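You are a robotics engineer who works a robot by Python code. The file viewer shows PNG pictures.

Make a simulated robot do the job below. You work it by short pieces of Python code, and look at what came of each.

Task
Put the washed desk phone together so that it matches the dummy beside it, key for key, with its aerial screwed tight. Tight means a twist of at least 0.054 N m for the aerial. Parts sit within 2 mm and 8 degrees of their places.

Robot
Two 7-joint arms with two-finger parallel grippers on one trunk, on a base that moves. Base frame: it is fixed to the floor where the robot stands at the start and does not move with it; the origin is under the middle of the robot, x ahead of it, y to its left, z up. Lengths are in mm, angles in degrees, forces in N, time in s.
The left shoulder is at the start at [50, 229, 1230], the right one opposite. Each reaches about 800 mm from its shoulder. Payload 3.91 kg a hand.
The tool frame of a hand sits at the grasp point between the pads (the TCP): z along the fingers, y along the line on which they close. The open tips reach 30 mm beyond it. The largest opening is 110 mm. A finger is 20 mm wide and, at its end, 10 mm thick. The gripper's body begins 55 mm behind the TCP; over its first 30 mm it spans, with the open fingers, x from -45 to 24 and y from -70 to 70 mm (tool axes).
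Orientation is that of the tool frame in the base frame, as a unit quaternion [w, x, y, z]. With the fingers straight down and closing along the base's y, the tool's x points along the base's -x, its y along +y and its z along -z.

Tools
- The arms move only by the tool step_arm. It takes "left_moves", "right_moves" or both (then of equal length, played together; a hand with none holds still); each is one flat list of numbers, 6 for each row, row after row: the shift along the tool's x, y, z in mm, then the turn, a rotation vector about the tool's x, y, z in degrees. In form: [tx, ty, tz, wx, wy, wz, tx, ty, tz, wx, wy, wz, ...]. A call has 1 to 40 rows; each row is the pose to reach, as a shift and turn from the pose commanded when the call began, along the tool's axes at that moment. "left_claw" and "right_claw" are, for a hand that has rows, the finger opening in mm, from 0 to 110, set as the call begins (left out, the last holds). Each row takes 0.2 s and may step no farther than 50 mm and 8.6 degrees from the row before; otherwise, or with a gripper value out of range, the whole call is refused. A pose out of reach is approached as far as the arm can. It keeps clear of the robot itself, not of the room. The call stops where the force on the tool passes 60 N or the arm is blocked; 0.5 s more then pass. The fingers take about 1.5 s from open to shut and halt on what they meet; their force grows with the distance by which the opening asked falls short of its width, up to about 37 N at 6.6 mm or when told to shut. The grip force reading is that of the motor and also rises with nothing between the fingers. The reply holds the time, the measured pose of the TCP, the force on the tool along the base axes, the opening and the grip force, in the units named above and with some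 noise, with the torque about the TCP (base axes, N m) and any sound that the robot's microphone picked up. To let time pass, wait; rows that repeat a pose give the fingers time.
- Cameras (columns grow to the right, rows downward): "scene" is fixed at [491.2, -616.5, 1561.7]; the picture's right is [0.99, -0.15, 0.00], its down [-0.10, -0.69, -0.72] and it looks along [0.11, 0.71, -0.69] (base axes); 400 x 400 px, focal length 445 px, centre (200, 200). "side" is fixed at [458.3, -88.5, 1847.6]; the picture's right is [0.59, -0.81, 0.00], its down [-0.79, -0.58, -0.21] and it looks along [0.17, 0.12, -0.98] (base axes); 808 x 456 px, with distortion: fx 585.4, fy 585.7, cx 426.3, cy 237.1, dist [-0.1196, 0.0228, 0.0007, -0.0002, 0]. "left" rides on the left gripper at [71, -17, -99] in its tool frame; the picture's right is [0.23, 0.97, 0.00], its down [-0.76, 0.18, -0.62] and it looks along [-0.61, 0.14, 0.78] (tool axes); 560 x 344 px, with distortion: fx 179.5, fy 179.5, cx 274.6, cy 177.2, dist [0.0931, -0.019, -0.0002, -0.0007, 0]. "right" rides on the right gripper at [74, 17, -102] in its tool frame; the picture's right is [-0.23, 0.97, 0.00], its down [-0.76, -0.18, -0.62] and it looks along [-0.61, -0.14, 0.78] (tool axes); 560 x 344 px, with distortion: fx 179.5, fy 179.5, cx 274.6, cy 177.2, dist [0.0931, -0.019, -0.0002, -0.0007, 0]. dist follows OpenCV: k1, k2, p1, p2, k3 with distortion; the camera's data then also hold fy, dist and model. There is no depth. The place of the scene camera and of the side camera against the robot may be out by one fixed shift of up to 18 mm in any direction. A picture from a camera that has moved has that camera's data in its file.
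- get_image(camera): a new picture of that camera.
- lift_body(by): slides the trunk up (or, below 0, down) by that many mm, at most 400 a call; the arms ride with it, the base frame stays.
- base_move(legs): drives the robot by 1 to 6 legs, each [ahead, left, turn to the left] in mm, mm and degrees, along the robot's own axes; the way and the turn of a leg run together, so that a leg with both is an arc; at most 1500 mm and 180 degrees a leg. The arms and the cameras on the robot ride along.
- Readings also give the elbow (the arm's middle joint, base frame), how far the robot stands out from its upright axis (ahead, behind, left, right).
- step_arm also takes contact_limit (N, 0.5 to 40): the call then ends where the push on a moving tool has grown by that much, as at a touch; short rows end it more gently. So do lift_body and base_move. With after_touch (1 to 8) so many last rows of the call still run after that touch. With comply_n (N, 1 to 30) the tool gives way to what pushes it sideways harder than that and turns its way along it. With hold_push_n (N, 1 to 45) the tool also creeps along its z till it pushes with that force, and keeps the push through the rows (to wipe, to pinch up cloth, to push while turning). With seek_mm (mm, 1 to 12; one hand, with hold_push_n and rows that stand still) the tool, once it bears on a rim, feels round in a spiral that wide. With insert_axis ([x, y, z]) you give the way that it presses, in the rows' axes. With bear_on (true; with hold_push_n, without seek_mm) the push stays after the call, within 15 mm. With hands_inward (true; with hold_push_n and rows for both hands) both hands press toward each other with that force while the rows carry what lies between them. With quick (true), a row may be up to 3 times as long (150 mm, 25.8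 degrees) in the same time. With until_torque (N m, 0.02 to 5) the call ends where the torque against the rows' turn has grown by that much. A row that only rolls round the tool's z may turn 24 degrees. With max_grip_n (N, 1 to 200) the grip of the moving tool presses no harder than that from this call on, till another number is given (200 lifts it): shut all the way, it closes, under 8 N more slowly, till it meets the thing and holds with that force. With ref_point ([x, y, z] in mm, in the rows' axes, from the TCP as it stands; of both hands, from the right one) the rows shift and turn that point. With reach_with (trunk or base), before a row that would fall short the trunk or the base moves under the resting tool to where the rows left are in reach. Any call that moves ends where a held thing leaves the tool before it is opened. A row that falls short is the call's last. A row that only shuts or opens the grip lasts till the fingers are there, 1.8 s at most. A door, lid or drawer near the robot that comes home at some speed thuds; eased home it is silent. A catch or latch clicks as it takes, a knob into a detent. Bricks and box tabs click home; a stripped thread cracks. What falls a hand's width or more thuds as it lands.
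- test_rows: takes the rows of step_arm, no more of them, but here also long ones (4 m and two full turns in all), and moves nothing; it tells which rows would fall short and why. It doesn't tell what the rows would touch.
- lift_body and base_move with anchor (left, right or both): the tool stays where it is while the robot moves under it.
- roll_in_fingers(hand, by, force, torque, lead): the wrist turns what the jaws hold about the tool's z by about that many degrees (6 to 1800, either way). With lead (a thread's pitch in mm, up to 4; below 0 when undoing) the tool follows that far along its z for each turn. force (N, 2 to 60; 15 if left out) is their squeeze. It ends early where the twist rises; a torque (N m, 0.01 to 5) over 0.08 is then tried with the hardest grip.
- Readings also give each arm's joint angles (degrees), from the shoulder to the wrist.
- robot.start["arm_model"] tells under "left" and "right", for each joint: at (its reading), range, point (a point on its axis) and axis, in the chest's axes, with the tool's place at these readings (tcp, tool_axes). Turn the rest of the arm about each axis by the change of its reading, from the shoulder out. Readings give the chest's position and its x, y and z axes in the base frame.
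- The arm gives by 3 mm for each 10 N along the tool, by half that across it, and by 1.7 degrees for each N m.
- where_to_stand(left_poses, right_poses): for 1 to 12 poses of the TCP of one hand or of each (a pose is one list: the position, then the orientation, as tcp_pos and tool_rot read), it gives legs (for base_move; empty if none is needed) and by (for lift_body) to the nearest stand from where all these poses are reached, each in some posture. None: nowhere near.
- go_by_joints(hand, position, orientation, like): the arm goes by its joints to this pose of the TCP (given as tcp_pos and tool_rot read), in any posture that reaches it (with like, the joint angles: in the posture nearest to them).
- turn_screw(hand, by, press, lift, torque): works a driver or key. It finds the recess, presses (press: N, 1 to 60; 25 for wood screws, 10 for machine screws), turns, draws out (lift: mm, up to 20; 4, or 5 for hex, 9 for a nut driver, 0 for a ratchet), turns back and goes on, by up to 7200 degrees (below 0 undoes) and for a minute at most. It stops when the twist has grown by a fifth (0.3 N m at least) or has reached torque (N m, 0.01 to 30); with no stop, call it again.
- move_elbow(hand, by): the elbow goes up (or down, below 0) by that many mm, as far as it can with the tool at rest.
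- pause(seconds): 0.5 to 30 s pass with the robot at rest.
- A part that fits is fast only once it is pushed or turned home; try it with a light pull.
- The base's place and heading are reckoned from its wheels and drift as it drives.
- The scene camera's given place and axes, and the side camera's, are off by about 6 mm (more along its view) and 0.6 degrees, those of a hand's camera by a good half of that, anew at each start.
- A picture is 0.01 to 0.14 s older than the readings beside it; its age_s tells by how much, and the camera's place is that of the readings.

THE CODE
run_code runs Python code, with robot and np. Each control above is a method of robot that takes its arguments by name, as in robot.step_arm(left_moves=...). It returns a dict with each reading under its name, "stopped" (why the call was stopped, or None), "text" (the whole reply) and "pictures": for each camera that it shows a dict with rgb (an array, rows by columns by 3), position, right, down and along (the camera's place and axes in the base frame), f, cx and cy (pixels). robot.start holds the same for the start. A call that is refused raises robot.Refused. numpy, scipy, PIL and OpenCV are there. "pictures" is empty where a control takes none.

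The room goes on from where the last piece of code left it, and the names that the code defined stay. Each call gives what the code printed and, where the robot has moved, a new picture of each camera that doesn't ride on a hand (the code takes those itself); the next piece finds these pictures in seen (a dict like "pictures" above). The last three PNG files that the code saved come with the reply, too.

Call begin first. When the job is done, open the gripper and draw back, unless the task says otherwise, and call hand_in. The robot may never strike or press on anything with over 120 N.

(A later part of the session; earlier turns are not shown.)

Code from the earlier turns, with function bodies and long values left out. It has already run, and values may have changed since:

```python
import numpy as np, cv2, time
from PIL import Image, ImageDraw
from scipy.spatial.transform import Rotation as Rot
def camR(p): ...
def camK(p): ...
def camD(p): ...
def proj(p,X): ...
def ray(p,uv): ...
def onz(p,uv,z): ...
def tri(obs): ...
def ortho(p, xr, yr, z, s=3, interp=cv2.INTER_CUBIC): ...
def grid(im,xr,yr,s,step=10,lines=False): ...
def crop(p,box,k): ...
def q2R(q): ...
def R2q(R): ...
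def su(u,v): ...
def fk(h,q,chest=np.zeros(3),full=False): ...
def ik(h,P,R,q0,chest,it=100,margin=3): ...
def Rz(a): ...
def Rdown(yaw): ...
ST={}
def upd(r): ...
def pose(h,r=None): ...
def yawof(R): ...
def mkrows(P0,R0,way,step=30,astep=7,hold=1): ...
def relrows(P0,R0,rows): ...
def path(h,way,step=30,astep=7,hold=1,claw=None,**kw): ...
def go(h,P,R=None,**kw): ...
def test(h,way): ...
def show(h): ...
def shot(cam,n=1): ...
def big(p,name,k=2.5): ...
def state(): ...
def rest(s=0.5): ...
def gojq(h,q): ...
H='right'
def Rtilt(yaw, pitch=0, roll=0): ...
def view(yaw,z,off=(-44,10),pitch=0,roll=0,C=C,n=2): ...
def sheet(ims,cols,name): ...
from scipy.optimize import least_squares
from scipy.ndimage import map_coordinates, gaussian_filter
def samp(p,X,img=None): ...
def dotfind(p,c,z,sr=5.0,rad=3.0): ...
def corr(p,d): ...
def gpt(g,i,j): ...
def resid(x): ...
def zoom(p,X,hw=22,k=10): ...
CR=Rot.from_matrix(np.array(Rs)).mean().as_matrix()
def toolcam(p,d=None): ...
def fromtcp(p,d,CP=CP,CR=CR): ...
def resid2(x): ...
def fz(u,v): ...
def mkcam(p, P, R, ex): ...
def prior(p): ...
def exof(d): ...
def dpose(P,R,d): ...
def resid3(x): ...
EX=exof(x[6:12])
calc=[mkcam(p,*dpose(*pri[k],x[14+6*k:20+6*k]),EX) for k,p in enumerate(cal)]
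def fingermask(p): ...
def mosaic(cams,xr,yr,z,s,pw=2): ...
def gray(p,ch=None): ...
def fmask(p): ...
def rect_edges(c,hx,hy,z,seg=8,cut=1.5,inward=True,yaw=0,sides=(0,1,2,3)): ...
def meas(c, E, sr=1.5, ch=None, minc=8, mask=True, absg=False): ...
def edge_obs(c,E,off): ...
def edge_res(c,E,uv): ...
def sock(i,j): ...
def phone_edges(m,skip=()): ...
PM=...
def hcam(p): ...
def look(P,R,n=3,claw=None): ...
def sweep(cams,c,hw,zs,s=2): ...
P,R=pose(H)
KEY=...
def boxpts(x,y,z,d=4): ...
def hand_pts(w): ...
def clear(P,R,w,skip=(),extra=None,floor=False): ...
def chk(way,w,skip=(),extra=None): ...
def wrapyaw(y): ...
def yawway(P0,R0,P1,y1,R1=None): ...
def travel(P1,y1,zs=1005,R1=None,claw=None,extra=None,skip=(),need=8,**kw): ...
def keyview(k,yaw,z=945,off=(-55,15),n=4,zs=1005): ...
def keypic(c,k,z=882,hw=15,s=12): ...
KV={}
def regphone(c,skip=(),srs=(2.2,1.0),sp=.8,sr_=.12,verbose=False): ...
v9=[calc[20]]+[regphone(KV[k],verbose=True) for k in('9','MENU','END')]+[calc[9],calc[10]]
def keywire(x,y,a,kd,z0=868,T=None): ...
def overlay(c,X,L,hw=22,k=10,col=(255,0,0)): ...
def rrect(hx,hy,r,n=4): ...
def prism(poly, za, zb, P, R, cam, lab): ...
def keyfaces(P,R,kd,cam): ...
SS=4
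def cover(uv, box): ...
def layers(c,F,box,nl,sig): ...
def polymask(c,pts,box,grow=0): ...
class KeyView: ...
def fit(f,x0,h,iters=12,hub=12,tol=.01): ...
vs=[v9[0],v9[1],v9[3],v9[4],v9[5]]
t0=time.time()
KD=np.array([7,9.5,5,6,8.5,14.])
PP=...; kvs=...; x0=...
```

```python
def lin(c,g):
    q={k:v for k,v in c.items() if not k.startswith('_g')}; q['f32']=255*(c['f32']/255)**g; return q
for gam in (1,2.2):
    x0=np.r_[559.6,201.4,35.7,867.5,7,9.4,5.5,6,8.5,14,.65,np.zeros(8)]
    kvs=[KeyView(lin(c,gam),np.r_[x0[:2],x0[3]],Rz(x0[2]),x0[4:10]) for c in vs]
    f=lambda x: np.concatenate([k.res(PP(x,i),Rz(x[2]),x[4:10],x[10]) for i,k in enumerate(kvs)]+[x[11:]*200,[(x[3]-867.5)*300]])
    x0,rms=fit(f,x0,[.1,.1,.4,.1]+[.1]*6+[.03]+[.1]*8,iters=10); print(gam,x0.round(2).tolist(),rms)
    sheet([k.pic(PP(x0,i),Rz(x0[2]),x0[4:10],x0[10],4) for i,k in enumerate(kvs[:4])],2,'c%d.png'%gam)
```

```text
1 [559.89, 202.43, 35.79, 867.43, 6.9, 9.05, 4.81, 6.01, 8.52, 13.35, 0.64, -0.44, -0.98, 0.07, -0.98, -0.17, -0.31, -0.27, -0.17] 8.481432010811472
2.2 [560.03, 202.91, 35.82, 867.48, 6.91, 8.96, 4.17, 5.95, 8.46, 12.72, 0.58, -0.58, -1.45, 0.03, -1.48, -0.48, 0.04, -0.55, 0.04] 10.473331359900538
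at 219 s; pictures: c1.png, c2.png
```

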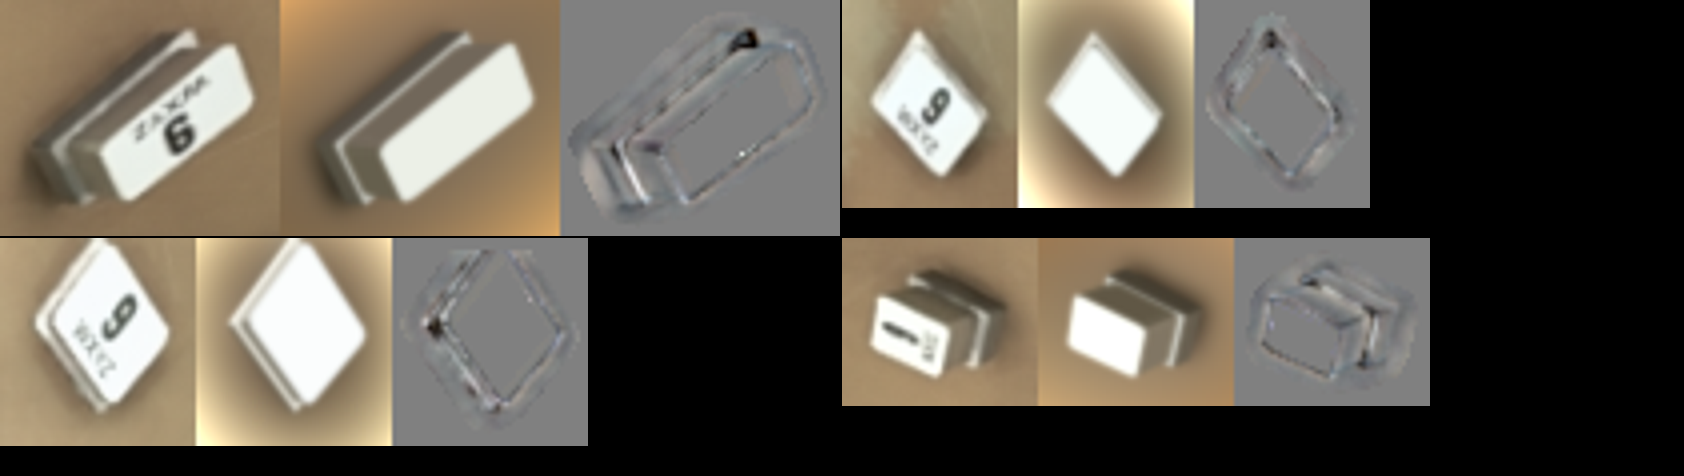

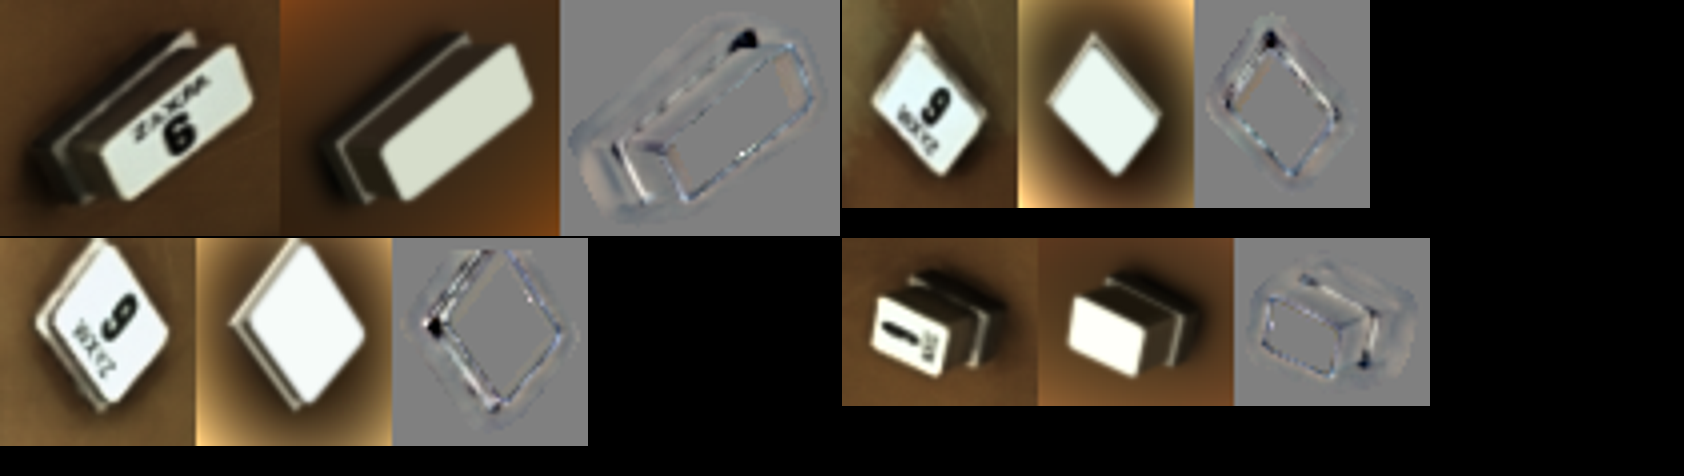

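```python
KD=np.array([6.95,9.4,5.5,6,8.5,14.])
def rel(d,dyaw=0,n=1,hold=1,claw=None,drot=None,**kw):
    P,R=pose(H); d=np.array(d,float); w=np.array([0,0,dyaw],float) if drot is None else np.array(drot,float); rows=[]
    for k in list(range(1,n+1))+[n]*hold: rows+=list(R.T@d*k/n)+list(R.T@w*k/n)
    a={H+'_moves':[float(x) for x in rows]}
    if claw is not None: a[H+'_claw']=claw
    return upd(robot.step_arm(**a,**kw))
travel([562,-28,950],-90,claw=12); rest(.6)
log=[];cum=np.zeros(3)
def note(lbl):
    c=regphone(shot(H,2)); Rc=(CR.T@camR(shotraw(c))).T if 0 else None
    log.append((lbl,cum.copy(),c)); c0=log[0][2]
    print('%-16s'%lbl,'true-cmd',c['P']-c0['P']-cum,'tcp-true',c['tcp']-c['P'],'prior-true',-c['d'][:3],'yaw %.2f'%yawof(c['Rt']),np.degrees(c['Rt'][:2,2]),c['n'])
note('start'); print(log[0][2]['sd'])
for d in [(0,0,-3)]*2+[(0,0,-1)]*4+[(.4,0,0)]*4+[(-.4,0,0)]*6+[(0,.4,0)]*4+[(0,-.4,0)]*6+[(0,0,-1)]*3:
    rel(d,hold=2); cum+=d; note(str(d))
```

```text
start            true-cmd [0. 0. 0.] tcp-true [ 0.1  -0.61 -1.52] prior-true [ 0.55  0.01 -1.02] yaw -89.78 [-0.34  0.34] 77
[0.06 0.07 0.07 0.06 0.05 0.03]
(0, 0, -3)       true-cmd [-0.05 -0.05 -0.18] tcp-true [-0.35  1.34 -0.44] prior-true [-0.37  0.83 -0.42] yaw -89.80 [-0.33  0.37] 77
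(0, 0, -3)       true-cmd [-0.03  1.1  -0.22] tcp-true [ 0.23 -0.91  0.4 ] prior-true [-0.56 -0.56  0.67] yaw -89.76 [-0.34  0.36] 76
(0, 0, -1)       true-cmd [-0.11  0.07 -0.21] tcp-true [-0.49 -0.58  0.99] prior-true [0.07 0.5  0.49] yaw -89.78 [-0.34  0.34] 77
(0, 0, -1)       true-cmd [0.5  0.58 0.08] tcp-true [-1.2   1.31  0.1 ] prior-true [-0.95  1.08  0.11] yaw -89.76 [-0.38  0.32] 77
(0, 0, -1)       true-cmd [ 0.44  0.36 -0.62] tcp-true [-0.94  0.33 -0.6 ] prior-true [-1.02  0.04 -0.36] yaw -89.79 [-0.34  0.32] 77
(0, 0, -1)       true-cmd [ 0.4   0.35 -0.82] tcp-true [-1.3  -0.06  0.49] prior-true [-0.44 -0.03  0.43] yaw -89.79 [-0.31  0.36] 74
(0.4, 0, 0)      true-cmd [-0.02  0.38 -0.78] tcp-true [-1.28 -0.09  0.46] prior-true [-0.42 -0.05  0.43] yaw -89.79 [-0.31  0.38] 74
(0.4, 0, 0)      true-cmd [ 0.54 -0.77 -0.67] tcp-true [-0.54  0.26 -0.05] prior-true [-0.43  0.33  0.39] yaw -89.81 [-0.36  0.33] 77
(0.4, 0, 0)      true-cmd [ 0.1  -0.76 -0.7 ] tcp-true [-0.5   0.25 -0.12] prior-true [-0.43  0.37  0.37] yaw -89.80 [-0.35  0.33] 77
(0.4, 0, 0)      true-cmd [-0.34 -0.71 -0.71] tcp-true [-0.46  0.2  -0.11] prior-true [-0.38  0.32  0.38] yaw -89.79 [-0.34  0.34] 77
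(-0.4, 0, 0)     true-cmd [ 0.07 -0.72 -0.7 ] tcp-true [-0.47  0.21 -0.12] prior-true [-0.4   0.33  0.37] yaw -89.79 [-0.35  0.34] 77
(-0.4, 0, 0)     true-cmd [ 0.48 -0.74 -0.7 ] tcp-true [-0.48  0.23 -0.12] prior-true [-0.41  0.35  0.37] yaw -89.79 [-0.34  0.33] 77
(-0.4, 0, 0)     true-cmd [ 0.41 -0.07 -0.69] tcp-true [ 0.19 -1.04 -1.03] prior-true [-0.17 -0.48 -0.32] yaw -89.76 [-0.34  0.33] 77
(-0.4, 0, 0)     true-cmd [-0.07  0.04 -0.68] tcp-true [-0.53 -0.65 -0.45] prior-true [-0.05 -0.05  0.04] yaw -89.80 [-0.36  0.33] 76
(-0.4, 0, 0)     true-cmd [ 0.31  0.07 -0.66] tcp-true [-0.51 -0.68 -0.46] prior-true [-0.04 -0.07  0.02] yaw -89.80 [-0.39  0.32] 76
(-0.4, 0, 0)     true-cmd [-0.26  0.28 -0.63] tcp-true [-0.54  0.52 -0.29] prior-true [-0.2   0.32 -0.57] yaw -89.78 [-0.35  0.32] 75
(0, 0.4, 0)      true-cmd [-0.28 -0.18 -0.64] tcp-true [-0.52  0.47 -0.28] prior-true [-0.19  0.27 -0.6 ] yaw -89.78 [-0.38  0.31] 75
(0, 0.4, 0)      true-cmd [-0.15  0.48 -0.68] tcp-true [0.05 0.01 0.56] prior-true [-0.09  0.14  0.36] yaw -89.77 [-0.35  0.3 ] 73
(0, 0.4, 0)      true-cmd [-0.13  0.05 -0.65] tcp-true [0.02 0.04 0.53] prior-true [-0.11  0.13  0.37] yaw -89.76 [-0.35  0.33] 73
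(0, 0.4, 0)      true-cmd [-0.05  0.57  0.33] tcp-true [-0.65 -0.28 -1.75] prior-true [-0.63 -0.43 -0.82] yaw -89.82 [-0.32  0.39] 74
(0, -0.4, 0)     true-cmd [ 0.05  1.05 -0.64] tcp-true [-0.85 -0.16 -0.08] prior-true [-0.26  0.21 -0.18] yaw -89.79 [-0.32  0.36] 74
(0, -0.4, 0)     true-cmd [-0.11  0.48 -0.64] tcp-true [-1.9  -0.49  0.12] prior-true [-1.3  -0.78  0.01] yaw -89.77 [-0.34  0.34] 73
(0, -0.4, 0)     true-cmd [ 0.73 -0.35 -0.65] tcp-true [-0.73 -0.36 -0.27] prior-true [-0.4  -0.05  0.81] yaw -89.80 [-0.36  0.35] 76
(0, -0.4, 0)     true-cmd [ 0.71  0.07 -0.66] tcp-true [-0.71 -0.38 -0.26] prior-true [-0.43 -0.08  0.82] yaw -89.80 [-0.35  0.34] 75
(0, -0.4, 0)     true-cmd [ 0.72  0.53 -0.64] tcp-true [-0.72 -0.34 -0.28] prior-true [-0.42 -0.09  0.8 ] yaw -89.79 [-0.37  0.34] 75
(0, -0.4, 0)     true-cmd [0.62 0.26 0.01] tcp-true [-0.42 -0.57 -0.43] prior-true [-0.48  0.55 -0.  ] yaw -89.80 [-0.33  0.38] 77
(0, 0, -1)       true-cmd [-0.42  0.41 -0.25] tcp-true [-0.08  0.38  0.03] prior-true [0.11 0.72 0.  ] yaw -89.78 [-0.32  0.33] 75
(0, 0, -1)       true-cmd [-0.43  0.42 -0.26] tcp-true [ 0.32  0.47 -1.76] prior-true [-0.21  0.72 -0.7 ] yaw -89.78 [-0.33  0.31] 74
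(0, 0, -1)       true-cmd [ 0.53  0.29 -0.3 ] tcp-true [-0.33 -1.4  -0.42] prior-true [ 0.22 -0.16  0.21] yaw -89.76 [-0.34  0.32] 73
at 243 s; pictures: scene, side
```

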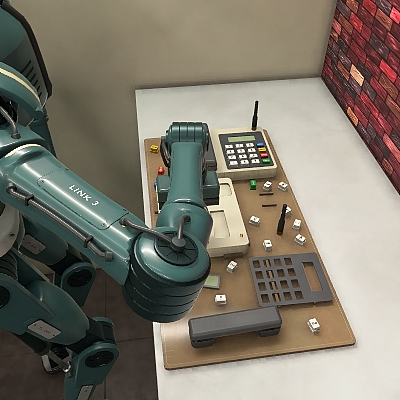

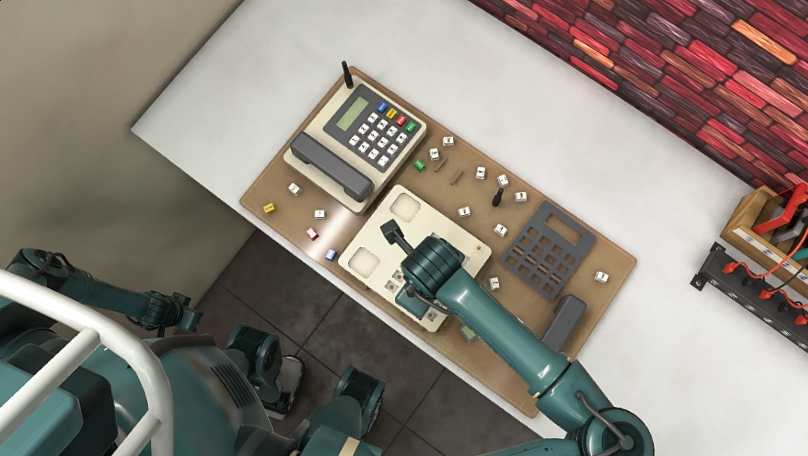

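```python
def dark(c): 
    f=c['f32']; return np.clip((f[...,2]-f[...,0])/(f.sum(2)+10)*10+.3,0,1).astype(np.float32)
ref=log[0][2]
def shift(a,b,box,fn):
    A=fn(a)[box[1]:box[3],box[0]:box[2]];B=fn(b)[box[1]:box[3],box[0]:box[2]]
    W=np.eye(2,3,dtype=np.float32)
    try: cc,W=cv2.findTransformECC(A,B,W,cv2.MOTION_TRANSLATION,(3,50,1e-5),None,3)
    except: return np.array([9,9.])
    return W[:,2]
g1=lambda c:c['f32'].mean(2).astype(np.float32)
for l,cm,c in log:
    print('%-14s'%l,'cmd',cm,'true',c['P']-ref['P'],'fingerL',shift(ref,c,(245,138,276,170),dark),'fingerR',shift(ref,c,(277,132,310,165),dark),'screw',shift(ref,c,(330,214,350,234),g1),c['w'],'q',c['q'][:4])
```

```text
start          cmd [0. 0. 0.] true [0. 0. 0.] fingerL [ 0. -0.] fingerR [-0. -0.] screw [0. 0.] 11.9 q [ 70.3  59.4 -86.4 126.5]
(0, 0, -3)     cmd [ 0.  0. -3.] true [-0.05 -0.05 -3.18] fingerL [0.08 0.01] fingerR [-0.04 -0.07] screw [-0.01  0.02] 11.9 q [ 69.9  59.3 -86.6 126.3]
(0, 0, -3)     cmd [ 0.  0. -6.] true [-0.03  1.1  -6.22] fingerL [ 0.17 -0.08] fingerR [-0.07 -0.02] screw [ 0.02 -0.01] 11.9 q [ 69.6  59.  -86.8 126. ]
(0, 0, -1)     cmd [ 0.  0. -7.] true [-0.11  0.07 -7.21] fingerL [ 0.13 -0.05] fingerR [-0.08 -0.02] screw [ 0.01 -0.  ] 11.9 q [ 69.4  59.2 -86.9 126.1]
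(0, 0, -1)     cmd [ 0.  0. -8.] true [ 0.5   0.58 -7.92] fingerL [ 0.16 -0.12] fingerR [-0.09  0.04] screw [-0.01  0.04] 11.9 q [ 69.4  59.1 -86.9 125.9]
(0, 0, -1)     cmd [ 0.  0. -9.] true [ 0.44  0.36 -9.62] fingerL [ 0.18 -0.11] fingerR [-0.05  0.06] screw [0.02 0.03] 11.9 q [ 69.2  59.1 -87.  125.8]
(0, 0, -1)     cmd [  0.   0. -10.] true [  0.4    0.35 -10.82] fingerL [ 0.15 -0.05] fingerR [-0.06  0.12] screw [0.01 0.05] 11.9 q [ 69.   59.  -87.1 125.7]
(0.4, 0, 0)    cmd [  0.4   0.  -10. ] true [  0.38   0.38 -10.78] fingerL [ 0.15 -0.06] fingerR [-0.08  0.11] screw [0.02 0.02] 11.9 q [ 69.   59.  -87.1 125.7]
(0.4, 0, 0)    cmd [  0.8   0.  -10. ] true [  1.34  -0.77 -10.67] fingerL [ 0.1  -0.16] fingerR [-0.13  0.02] screw [0.01 0.03] 11.9 q [ 69.   59.2 -87.  125.6]
(0.4, 0, 0)    cmd [  1.2   0.  -10. ] true [  1.3   -0.76 -10.7 ] fingerL [ 0.12 -0.16] fingerR [-0.15  0.02] screw [-0.    0.02] 11.9 q [ 69.   59.2 -87.  125.6]
(0.4, 0, 0)    cmd [  1.6   0.  -10. ] true [  1.26  -0.71 -10.71] fingerL [ 0.11 -0.13] fingerR [-0.13  0.  ] screw [-0.    0.02] 11.9 q [ 69.   59.2 -87.  125.6]
(-0.4, 0, 0)   cmd [  1.2   0.  -10. ] true [  1.27  -0.72 -10.7 ] fingerL [ 0.1  -0.17] fingerR [-0.15  0.01] screw [-0.01  0.01] 11.9 q [ 69.   59.2 -87.  125.6]
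(-0.4, 0, 0)   cmd [  0.8   0.  -10. ] true [  1.28  -0.74 -10.7 ] fingerL [ 0.12 -0.14] fingerR [-0.14  0.  ] screw [0.   0.02] 11.9 q [ 69.   59.2 -87.  125.6]
(-0.4, 0, 0)   cmd [  0.4   0.  -10. ] true [  0.81  -0.07 -10.69] fingerL [ 0.11 -0.07] fingerR [-0.11  0.08] screw [0.02 0.02] 11.9 q [ 69.   59.1 -87.  125.7]
(-0.4, 0, 0)   cmd [  0.   0. -10.] true [ -0.07   0.04 -10.68] fingerL [ 0.21 -0.11] fingerR [-0.01  0.07] screw [0.01 0.03] 11.9 q [ 69.   59.1 -87.  125.8]
(-0.4, 0, 0)   cmd [ -0.4   0.  -10. ] true [ -0.09   0.07 -10.66] fingerL [ 0.19 -0.11] fingerR [-0.01  0.08] screw [0.   0.01] 11.9 q [ 69.   59.1 -87.  125.8]
(-0.4, 0, 0)   cmd [ -0.8   0.  -10. ] true [ -1.06   0.28 -10.63] fingerL [ 0.23 -0.07] fingerR [0.   0.09] screw [0.02 0.01] 11.9 q [ 68.9  59.1 -87.1 126. ]
(0, 0.4, 0)    cmd [ -0.8   0.4 -10. ] true [ -1.08   0.22 -10.64] fingerL [ 0.25 -0.08] fingerR [0.01 0.07] screw [0.03 0.  ] 11.9 q [ 68.9  59.1 -87.1 126. ]
(0, 0.4, 0)    cmd [ -0.8   0.8 -10. ] true [ -0.95   1.28 -10.68] fingerL [ 0.24 -0.01] fingerR [0.04 0.2 ] screw [-0.01  0.02] 11.9 q [ 69.   58.9 -87.  125.9]
(0, 0.4, 0)    cmd [ -0.8   1.2 -10. ] true [ -0.93   1.25 -10.65] fingerL [ 0.27 -0.06] fingerR [0.03 0.2 ] screw [0.01 0.01] 11.9 q [ 69.   58.9 -87.  125.9]
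(0, 0.4, 0)    cmd [ -0.8   1.6 -10. ] true [-0.85  2.17 -9.67] fingerL [0.25 0.01] fingerR [0.03 0.23] screw [0. 0.] 11.9 q [ 69.1  58.7 -86.9 125.9]
(0, -0.4, 0)   cmd [ -0.8   1.2 -10. ] true [ -0.75   2.25 -10.64] fingerL [0.19 0.02] fingerR [0.05 0.21] screw [-0.   -0.01] 11.9 q [ 69.   58.7 -87.  125.8]
(0, -0.4, 0)   cmd [ -0.8   0.8 -10. ] true [ -0.91   1.28 -10.64] fingerL [ 0.22 -0.02] fingerR [0.03 0.19] screw [0.   0.01] 11.9 q [ 68.9  58.9 -87.  125.9]
(0, -0.4, 0)   cmd [ -0.8   0.4 -10. ] true [ -0.07   0.05 -10.65] fingerL [ 0.18 -0.08] fingerR [-0.04  0.06] screw [0.01 0.03] 11.9 q [ 68.9  59.1 -87.  125.8]
(0, -0.4, 0)   cmd [ -0.8   0.  -10. ] true [ -0.09   0.07 -10.66] fingerL [ 0.2  -0.08] fingerR [-0.04  0.07] screw [0.02 0.02] 11.9 q [ 68.9  59.1 -87.  125.8]
(0, -0.4, 0)   cmd [ -0.8  -0.4 -10. ] true [ -0.08   0.13 -10.64] fingerL [ 0.18 -0.11] fingerR [-0.02  0.12] screw [0.   0.01] 11.9 q [ 68.9  59.1 -87.  125.8]
(0, -0.4, 0)   cmd [ -0.8  -0.8 -10. ] true [-0.18 -0.54 -9.99] fingerL [ 0.2  -0.14] fingerR [-0.05 -0.01] screw [0.03 0.04] 11.9 q [ 69.   59.3 -86.9 125.9]
(0, 0, -1)     cmd [ -0.8  -0.8 -11. ] true [ -1.22  -0.39 -11.25] fingerL [ 0.22 -0.11] fingerR [0.02 0.01] screw [0.02 0.02] 11.9 q [ 68.8  59.2 -87.  126. ]
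(0, 0, -1)     cmd [ -0.8  -0.8 -12. ] true [ -1.23  -0.38 -12.26] fingerL [ 0.25 -0.08] fingerR [0.02 0.13] screw [0.02 0.01] 11.9 q [ 68.7  59.2 -87.1 126. ]
(0, 0, -1)     cmd [ -0.8  -0.8 -13. ] true [ -0.27  -0.51 -13.3 ] fingerL [ 0.22 -0.05] fingerR [-0.01  0.15] screw [0.01 0.01] 11.9 q [ 68.6  59.2 -87.1 125.7]
at 243 s; pictures: none, as the robot has not moved
```

```python
travel([594,60,940],-90,zs=945,claw=12)
P,R=pose(H); r=go(H,P-[0,0,18],R,step=1.5,contact_limit=2,hold=0); rest(1)
cum=np.zeros(3); log=[]
def note2(l):
    c=regphone(shot(H,2)); r=ST['r']; print(l,'cum',cum,'true',c['P'],'tcp',c['tcp'],'F',r.get('right_mean force'),c['q'][:4]); log.append(c)
note2('touch')
for d in [-.25]*9+[.25]*10:
    rel((0,0,d),hold=6); cum[2]+=d; note2(d)
rel((0,0,15),n=2)
```

```text
Traceback (most recent call last):
  File "code44", line 2, in <module>
    travel([594,60,940],-90,zs=945,claw=12)
    ~~~~~~^^^^^^^^^^^^^^^^^^^^^^^^^^^^^^^^^
  File "code36", line 48, in travel
    if c[0]<need: raise RuntimeError('clearance %s'%str(c))
                  ^^^^^^^^^^^^^^^^^^^^^^^^^^^^^^^^^^^^^^^^^
RuntimeError: clearance (3.6827801817698855, 'pad')
at 243 s; pictures: none, as the robot has not moved
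```

```python
travel([594,60,940],-90,zs=950,claw=12,skip=('pad',),need=5)
P,R=pose(H); r=go(H,P-[0,0,18],R,step=1.5,contact_limit=2,hold=0); rest(1)
cum=np.zeros(3); log=[]
def note2(l):
    c=regphone(shot(H,2)); r=ST['r']; print(l,'cum',cum,'true',c['P'],'tcp',c['tcp'],'F',r.get('right_mean force'),c['q'][:4]); log.append(c)
note2('touch')
for d in [-.25]*9+[.25]*10:
    rel((0,0,d),hold=6); cum[2]+=d; note2(d)
r=rel((0,0,15),n=2)
```

```text
STOPPED: stopped in row 10 (right hand): the force on the tool changed by as much as was asked; the commanded pose now lies on the row's line, as far along as the tool got
touch cum [0. 0. 0.] true [594.09  61.22 927.96] tcp [594.4  62.1 927.4] F [0.2, -0.08, -0.16] [ 69.6  40.6 -86.4 111.7]
-0.25 cum [ 0.    0.   -0.25] true [594.12  61.2  927.94] tcp [594.4  62.  927.4] F [0.12, 0.1, -0.01] [ 69.6  40.6 -86.4 111.7]
-0.25 cum [ 0.   0.  -0.5] true [594.09  61.21 927.95] tcp [594.4  62.  927.4] F [-0.25, -0.06, 0.04] [ 69.6  40.6 -86.4 111.7]
-0.25 cum [ 0.    0.   -0.75] true [594.08  61.2  927.95] tcp [594.4  62.  927.4] F [0.0, -0.06, 0.06] [ 69.6  40.6 -86.4 111.7]
-0.25 cum [ 0.  0. -1.] true [594.14  61.23 927.92] tcp [594.4  62.1 927.3] F [-0.13, -0.15, 2.48] [ 69.6  40.6 -86.4 111.6]
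-0.25 cum [ 0.    0.   -1.25] true [594.34  61.24 927.97] tcp [594.6  62.1 927.3] F [-1.47, -0.21, 2.77] [ 69.6  40.6 -86.4 111.5]
-0.25 cum [ 0.   0.  -1.5] true [594.16  61.15 927.93] tcp [594.4  62.  927.3] F [0.13, 1.09, 4.66] [ 69.6  40.7 -86.3 111.6]
-0.25 cum [ 0.    0.   -1.75] true [594.23  61.24 927.92] tcp [594.5  62.1 927.3] F [0.02, -0.29, 4.71] [ 69.6  40.5 -86.4 111.5]
-0.25 cum [ 0.  0. -2.] true [594.25  61.24 927.91] tcp [594.4  62.1 927.3] F [-0.04, -0.62, 4.76] [ 69.6  40.5 -86.4 111.5]
-0.25 cum [ 0.    0.   -2.25] true [594.21  61.24 927.93] tcp [594.4  62.1 927.3] F [-0.14, -0.75, 4.65] [ 69.6  40.5 -86.4 111.5]
0.25 cum [ 0.  0. -2.] true [594.32  61.25 927.96] tcp [594.6  62.1 927.3] F [-1.66, -0.19, 5.0] [ 69.6  40.5 -86.3 111.4]
0.25 cum [ 0.    0.   -1.75] true [594.33  61.25 927.95] tcp [594.6  62.1 927.3] F [-1.54, -0.46, 4.97] [ 69.6  40.5 -86.3 111.4]
0.25 cum [ 0.   0.  -1.5] true [594.16  61.15 927.93] tcp [594.4  62.  927.3] F [-0.12, 1.13, 4.07] [ 69.6  40.7 -86.3 111.6]
0.25 cum [ 0.    0.   -1.25] true [594.78  60.68 928.05] tcp [594.4  61.6 927.9] F [-0.81, 1.58, 2.6] [ 69.6  40.8 -86.3 111.5]
0.25 cum [ 0.  0. -1.] true [594.75  60.73 928.03] tcp [594.3  61.6 927.9] F [-0.3, 1.0, 2.74] [ 69.6  40.7 -86.3 111.5]
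0.25 cum [ 0.    0.   -0.75] true [594.74  60.74 928.03] tcp [594.4  61.7 927.9] F [-0.38, 0.73, 2.72] [ 69.6  40.7 -86.3 111.5]
0.25 cum [ 0.   0.  -0.5] true [594.73  60.74 928.03] tcp [594.4  61.6 927.9] F [-0.21, 0.68, 2.99] [ 69.6  40.7 -86.3 111.5]
0.25 cum [ 0.    0.   -0.25] true [594.79  60.73 928.  ] tcp [594.4  61.6 927.9] F [-0.2, 1.04, 2.81] [ 69.6  40.7 -86.3 111.5]
0.25 cum [0. 0. 0.] true [594.77  60.72 928.01] tcp [594.4  61.6 927.9] F [-0.2, 0.91, 2.74] [ 69.6  40.7 -86.3 111.5]
0.25 cum [0.   0.   0.25] true [594.81  60.72 927.99] tcp [594.4  61.6 927.9] F [-0.28, 0.91, 2.95] [ 69.6  40.7 -86.3 111.5]
at 278 s; pictures: scene, side
```

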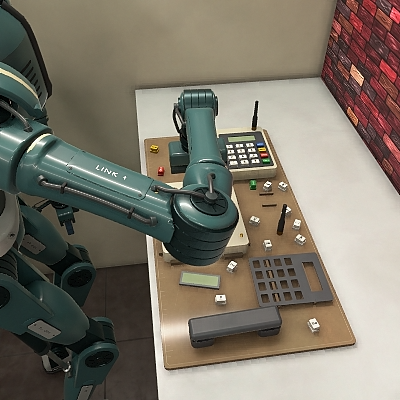

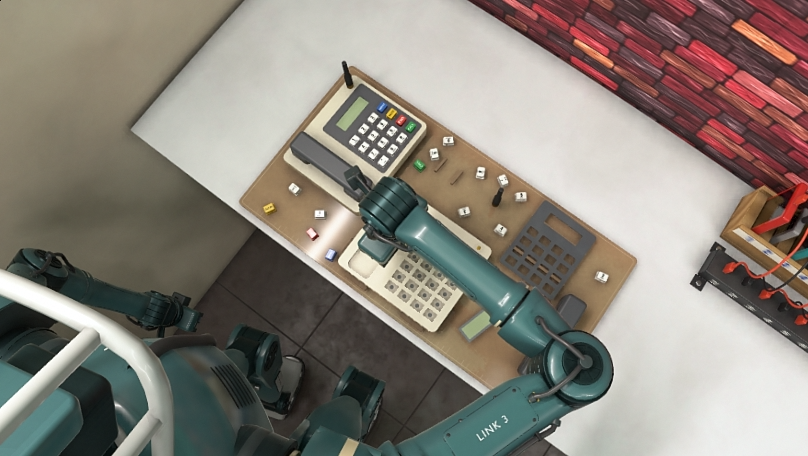

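```python
travel([562,-40,942],-90,zs=950,claw=12,skip=('pad',),need=5); rest(.6)
log=[];cum=np.zeros(3);cr=np.zeros(3)
def note(lbl):
    c=regphone(shot(H,3),sr_=.5,sp=2); log.append((lbl,cum.copy(),c)); c0=log[0][2]
    print('%-8s'%lbl,'cmd',cum,cr,'true',c['P']-c0['P'],'rot',np.degrees(Rot.from_matrix(c['Rt']@c0['Rt'].T).as_rotvec()),c['q'])
note('start')
for d in [(.3,0,0)]*12+[(0,.3,0)]*12:
    rel(d,hold=2); cum+=d; note('t')
for w in [(.06,0,0)]*8+[(0,.06,0)]*8+[(0,0,.1)]*6:
    rel((0,0,0),drot=w,hold=2); cr+=w; note('r')
for i in range(4): rel((0,0,0),hold=2); note('zero')
```

```text
start    cmd [0. 0. 0.] [0. 0. 0.] true [0. 0. 0.] rot [0. 0. 0.] [  67.8   61.6  -85.   127.5 -107.4   85.2   -8.6]
t        cmd [0.3 0.  0. ] [0. 0. 0.] true [0.02 0.04 0.01] rot [ 0.   -0.01  0.01] [  67.8   61.6  -85.   127.5 -107.4   85.2   -8.6]
t        cmd [0.6 0.  0. ] [0. 0. 0.] true [ 0.96 -0.1   0.02] rot [-0.    0.01  0.01] [  67.8   61.6  -84.9  127.3 -107.3   85.1   -8.7]
t        cmd [0.9 0.  0. ] [0. 0. 0.] true [ 1.   -0.06  0.04] rot [0.01 0.01 0.01] [  67.8   61.6  -85.   127.3 -107.3   85.1   -8.7]
t        cmd [1.2 0.  0. ] [0. 0. 0.] true [ 1.96 -0.32 -0.04] rot [-0.02  0.08  0.  ] [  67.8   61.6  -84.9  127.1 -107.3   85.1   -8.9]
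t        cmd [1.5 0.  0. ] [0. 0. 0.] true [ 2.02 -0.2   0.06] rot [0.01 0.03 0.  ] [  67.8   61.6  -84.9  127.1 -107.3   85.1   -8.9]
t        cmd [1.8 0.  0. ] [0. 0. 0.] true [2.17 0.73 0.01] rot [0.02 0.01 0.02] [  67.8   61.3  -84.9  127.  -107.3   85.2   -8.8]
t        cmd [2.1 0.  0. ] [0. 0. 0.] true [2.14 0.79 0.03] rot [0.02 0.01 0.03] [  67.8   61.3  -84.9  127.  -107.3   85.2   -8.8]
t        cmd [2.4 0.  0. ] [0. 0. 0.] true [2.14 0.77 0.02] rot [0.01 0.02 0.02] [  67.8   61.3  -84.9  127.  -107.3   85.2   -8.8]
t        cmd [2.7 0.  0. ] [0. 0. 0.] true [2.14 0.76 0.02] rot [0.01 0.01 0.02] [  67.8   61.3  -84.9  127.  -107.3   85.2   -8.8]
t        cmd [3. 0. 0.] [0. 0. 0.] true [3.17 0.52 0.02] rot [ 0.08  0.03 -0.01] [  67.9   61.3  -84.9  126.8 -107.2   85.2   -9. ]
t        cmd [3.3 0.  0. ] [0. 0. 0.] true [3.12 0.59 0.04] rot [ 0.07  0.03 -0.  ] [  67.9   61.3  -84.9  126.8 -107.2   85.2   -9. ]
t        cmd [3.6 0.  0. ] [0. 0. 0.] true [3.1  0.57 0.02] rot [ 0.06  0.02 -0.  ] [  67.9   61.3  -84.9  126.8 -107.2   85.2   -9. ]
t        cmd [3.6 0.3 0. ] [0. 0. 0.] true [4.3  1.36 0.03] rot [0.02 0.01 0.02] [  67.9   61.1  -84.8  126.5 -107.2   85.2   -9. ]
t        cmd [3.6 0.6 0. ] [0. 0. 0.] true [4.23 1.48 0.05] rot [ 0.01 -0.02  0.04] [  67.9   61.1  -84.8  126.5 -107.2   85.2   -9. ]
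t        cmd [3.6 0.9 0. ] [0. 0. 0.] true [4.23 1.45 0.03] rot [ 0.   -0.01  0.04] [  67.9   61.1  -84.8  126.5 -107.2   85.2   -9. ]
t        cmd [3.6 1.2 0. ] [0. 0. 0.] true [4.24 1.45 0.04] rot [-0.   -0.01  0.03] [  67.9   61.1  -84.8  126.5 -107.2   85.2   -9. ]
t        cmd [3.6 1.5 0. ] [0. 0. 0.] true [4.22 1.44 0.03] rot [ 0.01 -0.01  0.03] [  67.9   61.1  -84.8  126.5 -107.2   85.2   -9. ]
t        cmd [3.6 1.8 0. ] [0. 0. 0.] true [ 3.18  1.58 -0.01] rot [ 0.06 -0.    0.03] [  67.9   61.1  -84.8  126.7 -107.2   85.3   -8.9]
t        cmd [3.6 2.1 0. ] [0. 0. 0.] true [ 3.24  1.49 -0.02] rot [ 0.05  0.   -0.01] [  67.9   61.1  -84.8  126.7 -107.2   85.3   -8.9]
t        cmd [3.6 2.4 0. ] [0. 0. 0.] true [ 3.9   1.94 -0.01] rot [ 0.02 -0.02  0.03] [  67.9   61.   -84.8  126.6 -107.2   85.3   -8.9]
t        cmd [3.6 2.7 0. ] [0. 0. 0.] true [ 4.02  2.91 -0.12] rot [ 0.02 -0.02  0.01] [  67.9   60.8  -84.8  126.5 -107.2   85.3   -8.8]
t        cmd [3.6 3.  0. ] [0. 0. 0.] true [ 4.03  2.98 -0.05] rot [ 0.02 -0.03  0.04] [  67.9   60.8  -84.8  126.5 -107.2   85.3   -8.8]
t        cmd [3.6 3.3 0. ] [0. 0. 0.] true [ 3.01  3.12 -0.05] rot [0.03 0.02 0.01] [  67.8   60.8  -84.8  126.7 -107.3   85.4   -8.6]
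t        cmd [3.6 3.6 0. ] [0. 0. 0.] true [ 3.08  3.07 -0.07] rot [ 0.03  0.04 -0.03] [  67.8   60.8  -84.8  126.7 -107.3   85.4   -8.6]
r        cmd [3.6 3.6 0. ] [0.06 0.   0.  ] true [ 3.07  3.09 -0.06] rot [ 0.04  0.02 -0.02] [  67.8   60.8  -84.8  126.7 -107.3   85.4   -8.6]
r        cmd [3.6 3.6 0. ] [0.12 0.   0.  ] true [ 3.08  3.11 -0.05] rot [ 0.04  0.03 -0.01] [  67.8   60.8  -84.8  126.7 -107.3   85.4   -8.6]
r        cmd [3.6 3.6 0. ] [0.18 0.   0.  ] true [ 3.08  3.1  -0.05] rot [ 0.04  0.03 -0.01] [  67.8   60.8  -84.8  126.7 -107.3   85.4   -8.6]
r        cmd [3.6 3.6 0. ] [0.24 0.   0.  ] true [ 3.15  3.91 -0.03] rot [ 0.54 -0.07  0.03] [  67.7   61.   -84.7  126.8 -107.3   84.8   -8.7]
r        cmd [3.6 3.6 0. ] [0.3 0.  0. ] true [ 3.16  3.78 -0.08] rot [ 0.53 -0.07 -0.  ] [  67.7   61.   -84.7  126.8 -107.3   84.9   -8.7]
r        cmd [3.6 3.6 0. ] [0.36 0.   0.  ] true [ 3.16  3.81 -0.05] rot [ 0.54 -0.07  0.  ] [  67.7   61.   -84.7  126.8 -107.3   84.9   -8.7]
r        cmd [3.6 3.6 0. ] [0.42 0.   0.  ] true [ 3.17  3.84 -0.05] rot [ 0.53 -0.07  0.01] [  67.7   61.   -84.7  126.8 -107.3   84.9   -8.7]
r        cmd [3.6 3.6 0. ] [0.48 0.   0.  ] true [ 3.16  3.81 -0.06] rot [ 0.54 -0.08  0.01] [  67.7   61.   -84.7  126.8 -107.3   84.9   -8.7]
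r        cmd [3.6 3.6 0. ] [0.48 0.06 0.  ] true [ 3.15  3.81 -0.07] rot [ 0.53 -0.08  0.  ] [  67.7   61.   -84.7  126.8 -107.3   84.9   -8.7]
r        cmd [3.6 3.6 0. ] [0.48 0.12 0.  ] true [ 3.16  3.8  -0.06] rot [ 0.55 -0.08  0.01] [  67.7   61.   -84.7  126.8 -107.3   84.9   -8.7]
r        cmd [3.6 3.6 0. ] [0.48 0.18 0.  ] true [ 3.16  3.82 -0.06] rot [ 0.54 -0.07  0.  ] [  67.7   61.   -84.7  126.8 -107.3   84.9   -8.7]
r        cmd [3.6 3.6 0. ] [0.48 0.24 0.  ] true [ 3.16  3.8  -0.06] rot [ 0.55 -0.07  0.  ] [  67.7   61.   -84.7  126.8 -107.3   84.9   -8.7]
r        cmd [3.6 3.6 0. ] [0.48 0.3  0.  ] true [ 3.17  3.81 -0.07] rot [ 0.54 -0.08  0.  ] [  67.7   61.   -84.7  126.8 -107.3   84.9   -8.7]
r        cmd [3.6 3.6 0. ] [0.48 0.36 0.  ] true [ 3.47  3.69 -0.1 ] rot [ 0.64  0.4  -0.  ] [  67.7   61.   -84.6  126.4 -106.7   84.8   -9.2]
r        cmd [3.6 3.6 0. ] [0.48 0.42 0.  ] true [ 3.42  3.81 -0.05] rot [ 0.64  0.42 -0.01] [  67.7   61.   -84.6  126.4 -106.7   84.8   -9.1]
r        cmd [3.6 3.6 0. ] [0.48 0.48 0.  ] true [ 3.41  3.75 -0.08] rot [ 0.66  0.42 -0.02] [  67.7   61.   -84.6  126.4 -106.7   84.8   -9.1]
r        cmd [3.6 3.6 0. ] [0.48 0.48 0.1 ] true [ 3.42  3.76 -0.07] rot [0.62 0.44 0.53] [  67.7   61.   -84.6  126.4 -106.7   84.8   -9.7]
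r        cmd [3.6 3.6 0. ] [0.48 0.48 0.2 ] true [ 3.44  3.79 -0.04] rot [0.61 0.42 0.52] [  67.7   61.   -84.6  126.4 -106.7   84.8   -9.6]
r        cmd [3.6 3.6 0. ] [0.48 0.48 0.3 ] true [ 3.42  3.78 -0.06] rot [0.62 0.43 0.52] [  67.7   61.   -84.6  126.4 -106.7   84.8   -9.6]
r        cmd [3.6 3.6 0. ] [0.48 0.48 0.4 ] true [ 3.43  3.78 -0.06] rot [0.61 0.43 0.51] [  67.7   61.   -84.6  126.4 -106.7   84.8   -9.6]
r        cmd [3.6 3.6 0. ] [0.48 0.48 0.5 ] true [ 3.42  3.78 -0.09] rot [0.61 0.42 0.51] [  67.7   61.   -84.6  126.4 -106.7   84.8   -9.6]
r        cmd [3.6 3.6 0. ] [0.48 0.48 0.6 ] true [ 3.43  3.76 -0.09] rot [0.63 0.44 0.99] [  67.8   61.   -84.6  126.4 -106.7   84.8  -10.1]
zero     cmd [3.6 3.6 0. ] [0.48 0.48 0.6 ] true [ 3.52  3.8  -0.01] rot [0.6  0.46 1.02] [  67.8   61.   -84.6  126.4 -106.7   84.8  -10.1]
zero     cmd [3.6 3.6 0. ] [0.48 0.48 0.6 ] true [ 3.47  3.76 -0.05] rot [0.62 0.45 1.  ] [  67.8   61.   -84.6  126.4 -106.7   84.8  -10.1]
zero     cmd [3.6 3.6 0. ] [0.48 0.48 0.6 ] true [ 3.47  3.79 -0.04] rot [0.61 0.45 1.01] [  67.8   61.   -84.6  126.4 -106.7   84.8  -10.1]
zero     cmd [3.6 3.6 0. ] [0.48 0.48 0.6 ] true [ 3.47  3.78 -0.04] rot [0.61 0.45 1.01] [  67.8   61.   -84.6  126.4 -106.7   84.8  -10.1]
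at 315 s; pictures: scene, side
```

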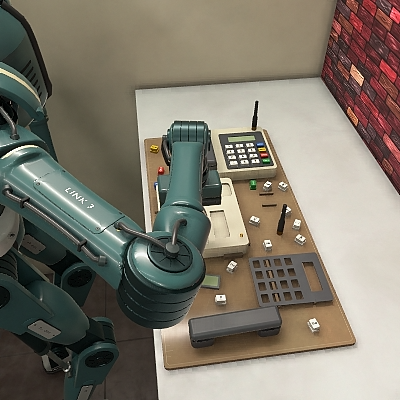

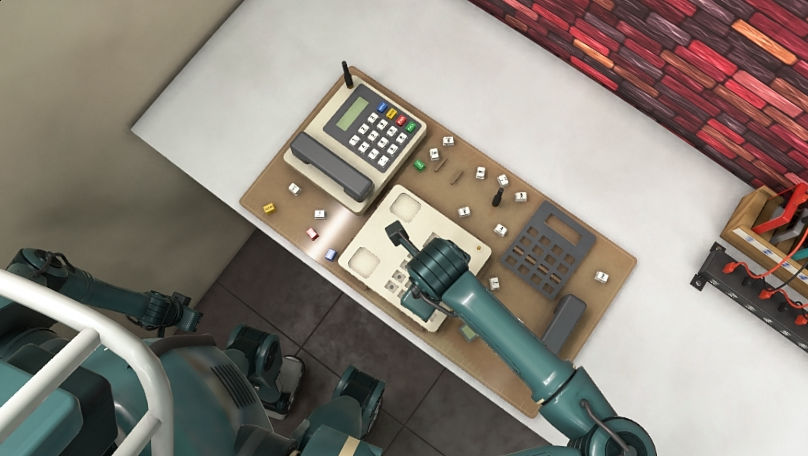

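```python
ZM=867.45; ZT=897.43; TIP=30.5
def keyinit(c,k,hw=16):
    # coarse: match a rectangle of key-coloured pixels at cap height
    x,y,a=KEY[k][:3]; s=3; t=(np.arange(2*hw*s)+.5)/s-hw; V,U=np.meshgrid(t,t,indexing='ij')
    X=np.stack([V,U,0*U],-1)@Rz(a).T+[x,y,ZM+14]; uv=proj(c,X).astype(np.float32); im=cv2.remap(c['f32'],uv[...,0],uv[...,1],cv2.INTER_LINEAR)
    r_,g_,b_=im[...,0],im[...,1],im[...,2]
    f={'MENU':b_-r_,'END':r_-(g_+b_)/2*1.3,'CALL':g_-r_,'MUTE':(r_+g_)/2-b_}.get(k,b_)
    th=(np.percentile(f,90)+np.percentile(f,30))/2; m=(f>th).astype(np.uint8); m=cv2.morphologyEx(m,cv2.MORPH_CLOSE,np.ones((9,9),np.uint8))
    sc=cv2.boxFilter(m.astype(np.float32),-1,(17*s,12*s),borderType=cv2.BORDER_CONSTANT); sc=gaussian_filter(sc,1.5); i,j=np.unravel_index(sc.argmax(),sc.shape)
    p=np.array([x,y,0])+Rz(a)@[t[i],t[j],0]; return np.array([p[0],p[1],a])
def fitkey(c,k,x0=None,z0=ZM,pic=False):
    x=keyinit(c,k) if x0 is None else np.array(x0,float)
    for sig,it in ((1.1,4),(.65,6)):
        kv_=KeyView(c,np.r_[x[:2],z0],Rz(x[2]),KD)
        x,rms=fit(lambda x:kv_.res(np.r_[x[:2],z0],Rz(x[2]),KD,sig),x,[.1,.1,.4],iters=it)
    return (x,rms,kv_.pic(np.r_[x[:2],z0],Rz(x[2]),KD,.65,3)) if pic else (x,rms)
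t0=time.time(); ims=[]
for k in KEY:
    c=regphone(KV[k]); x,rms,im=fitkey(c,k,pic=True); print(k,KEY[k],x,round(rms,1),c['n'],c['d'][:3]); KEY[k]=tuple(x); ims.append(im)
print(time.time()-t0); sheet(ims,4,'c.png')
```

```text
MUTE (514, 279, -115) [ 513.04  279.94 -117.4 ] 8.5 0 [0. 0. 0.]
END (524, 190, -10) [524.57 192.28 -14.06] 8.9 23 [ 2.17 -0.26  0.4 ]
MENU (514, 143, 99) [514.71 143.56  99.7 ] 11.1 49 [ 1.2  -1.45  0.63]
1 (567, 265, 177) [566.58 267.11 177.14] 7.9 0 [0. 0. 0.]
9 (558, 200, 32) [559.47 201.55  35.56] 8.2 17 [ 1.91 -0.7   0.58]
7 (637, -113, -38) [ 638.51 -109.82  -43.82] 8.1 21 [-0.68 -0.31  0.95]
# (603, -182, 88) [ 603.66 -179.45   84.29] 6.8 21 [-0.41  0.49  0.13]
2 (755, -255, 8) [ 754.49 -251.84   10.75] 7.2 0 [0. 0. 0.]
4 (722, -67, 0) [720.11 -66.1    0.86] 9.3 47 [ 0.83 -0.91  1.  ]
3 (709, 2, -128) [ 709.8     2.84 -128.7 ] 7.0 102 [ 0.79 -1.43  1.31]
CALL (730, 113, 178) [732.08 115.8  173.64] 7.6 82 [ 1.53 -1.36  2.93]
5 (790, -62, 40) [790.3  -61.26  39.37] 8.3 104 [ 0.67 -0.94  1.37]
0 (797, 97, -140) [ 799.64  100.4  -143.15] 7.5 93 [ 1.27 -2.45  0.94]
8 (783, 20, 118) [784.36  20.34 115.35] 6.5 109 [ 1.65 -1.7   1.76]
* (795, -20, 150) [795.88 -19.53 149.26] 7.1 137 [ 0.64 -1.47  1.36]
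6 (762, 104, -45) [764.76 106.28 -44.21] 7.0 87 [ 2.75 -1.25  1.33]
8.635103940963745
at 315 s; pictures: c.png
```

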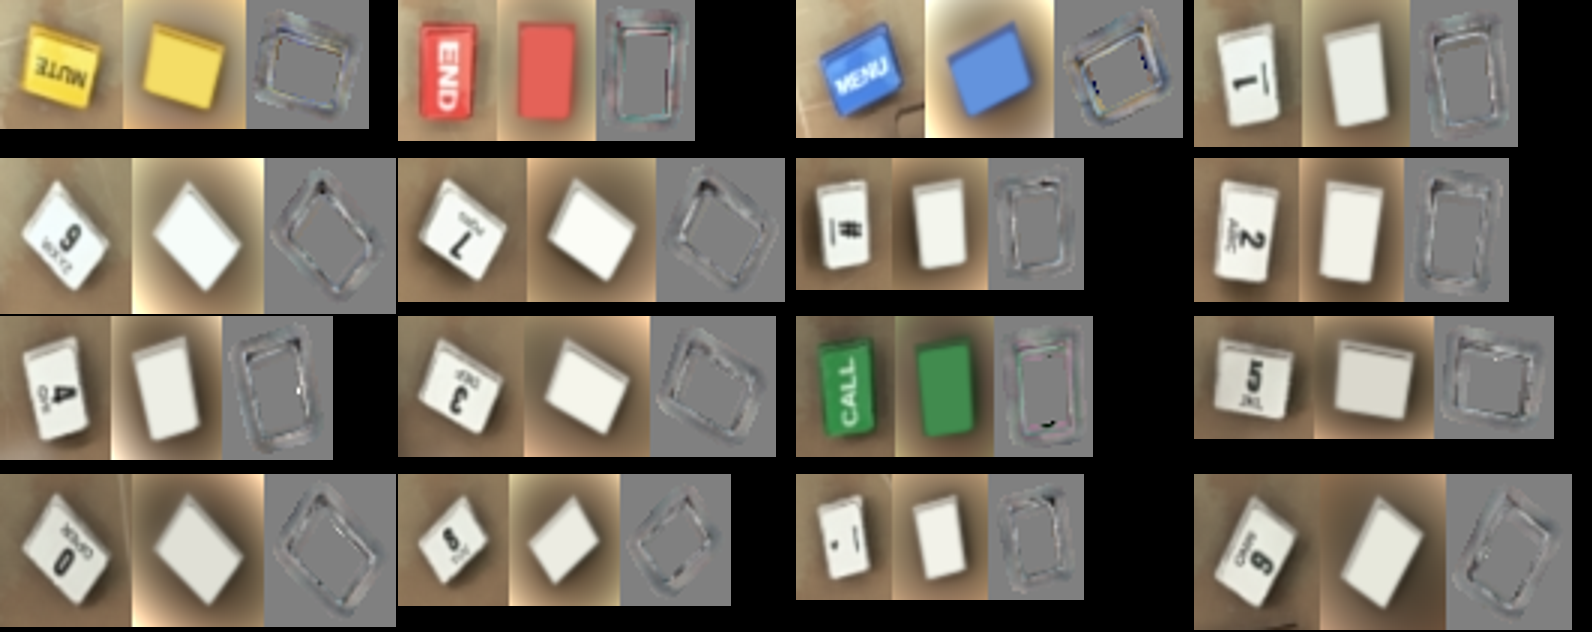

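```python
SLOT={k:(n//4,n%4) for n,k in enumerate(['1','2','3','MENU','4','5','6','MUTE','7','8','9','END','*','0','#','CALL'])}
ZG=ZM+14-3.5+TIP
def j7at(P,yaw):
    # rough wrist roll for fingers-down poses
    r=ST['r']; A=np.array(r['chest axes']).T; ch=np.array(r['chest position'])
    q,e=ik(H,A.T@(np.array(P)-ch),A.T@Rdown(-90),[72,50,-86,110,-103,85,-15],np.zeros(3))
    return q[6]-(yaw+90),e
def options(k):
    x,y,a=KEY[k]; o=[]; j0,e=j7at([x,y,ZG],-90)
    for py in (-90,0,-180,-270):
        w=(12 if py in(-90,-270) else 17)+8
        c=clear(np.array([x,y,ZG]),Rdown(a+py),w,skip=('k'+k,))
        yw=min([a+py+n*360 for n in(-1,0,1,2)],key=lambda t:abs(j0-(t+90)))
        o.append((py,round(yw),round(j0-(yw+90)),round(c[0],1),c[1]))
    return o
for k in SLOT: print(k,options(k))
```

```text
1 [(-90, 87, -175, 3.0, 'dummy'), (0, -183, 95, 17.1, 'dummy'), (-180, -3, -85, 15.5, 'dhs'), (-270, -93, 5, 3.0, 'dummy')]
2 [(-90, -79, -77, 29.2, 'plate'), (0, 11, -167, 18.4, 'plate'), (-180, -169, 13, 18.4, 'plate'), (-270, -259, 103, 29.2, 'plate')]
3 [(-90, -219, 100, 1.8, 'cl5'), (0, -129, 10, 3.9, 'phone'), (-180, 51, -170, 3.9, 'phone'), (-270, -39, -80, 1.8, 'cl5')]
MENU [(-90, 10, -86, -1.4, 'phone'), (0, 100, -176, 1.9, 'cl1'), (-180, -80, 4, 1.9, 'cl1'), (-270, -170, 94, -1.4, 'phone')]
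4 [(-90, -89, -37, 9.5, 'cl5'), (0, 1, -127, 5.8, 'plate'), (-180, -179, 53, 5.8, 'plate'), (-270, -269, 143, 9.5, 'cl5')]
5 [(-90, -51, -88, 9.4, 'k*'), (0, 39, -178, 3.7, 'aer'), (-180, -141, 2, 3.7, 'aer'), (-270, -231, 92, 9.4, 'k*')]
6 [(-90, -134, 10, 1.5, 'rail1'), (0, -44, -80, 1.5, 'rail1'), (-180, -224, 100, 1.5, 'rail1'), (-270, 46, -170, 1.5, 'rail1')]
MUTE [(-90, -207, 129, 32.9, 'k1'), (0, -117, 39, 21.8, 'k1'), (-180, 63, -141, 20.9, 'dhs'), (-270, -27, -51, 32.1, 'dhs')]
7 [(-90, -134, 14, 0.5, 'cl3'), (0, -44, -76, 0.5, 'cl3'), (-180, -224, 104, 0.5, 'cl3'), (-270, 46, -166, 0.5, 'cl3')]
8 [(-90, 25, -157, 8.5, 'rail2'), (0, -245, 113, 12.5, 'aer'), (-180, -65, -67, 12.5, 'aer'), (-270, -155, 23, 8.5, 'rail2')]
9 [(-90, -54, -30, 3.5, 'kEND'), (0, 36, -120, 11.4, 'dummy'), (-180, -144, 60, 11.4, 'dummy'), (-270, -234, 150, 3.5, 'kEND')]
END [(-90, -104, 26, 5.7, 'k9'), (0, -14, -64, 9.6, 'k9'), (-180, -194, 116, 9.6, 'k9'), (-270, 76, -154, 5.7, 'k9')]
* [(-90, -301, 164, 8.2, 'aer'), (0, -211, 74, 5.7, 'k5'), (-180, -31, -106, 5.7, 'k5'), (-270, -121, -16, 8.2, 'aer')]
0 [(-90, -233, 99, 8.8, 'k6'), (0, -143, 9, 3.7, 'k6'), (-180, 37, -171, 3.7, 'k6'), (-270, -53, -81, 8.8, 'k6')]
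# [(-90, -6, -121, 3.5, 'disp'), (0, -276, 149, 15.0, 'disp'), (-180, -96, -31, 15.0, 'disp'), (-270, -186, 59, 3.5, 'disp')]
CALL [(-90, -276, 159, 1.7, 'k6'), (0, -186, 69, -5.2, 'dummy'), (-180, -6, -111, -5.2, 'dummy'), (-270, -96, -21, 1.7, 'k6')]
at 315 s; pictures: none, as the robot has not moved
```

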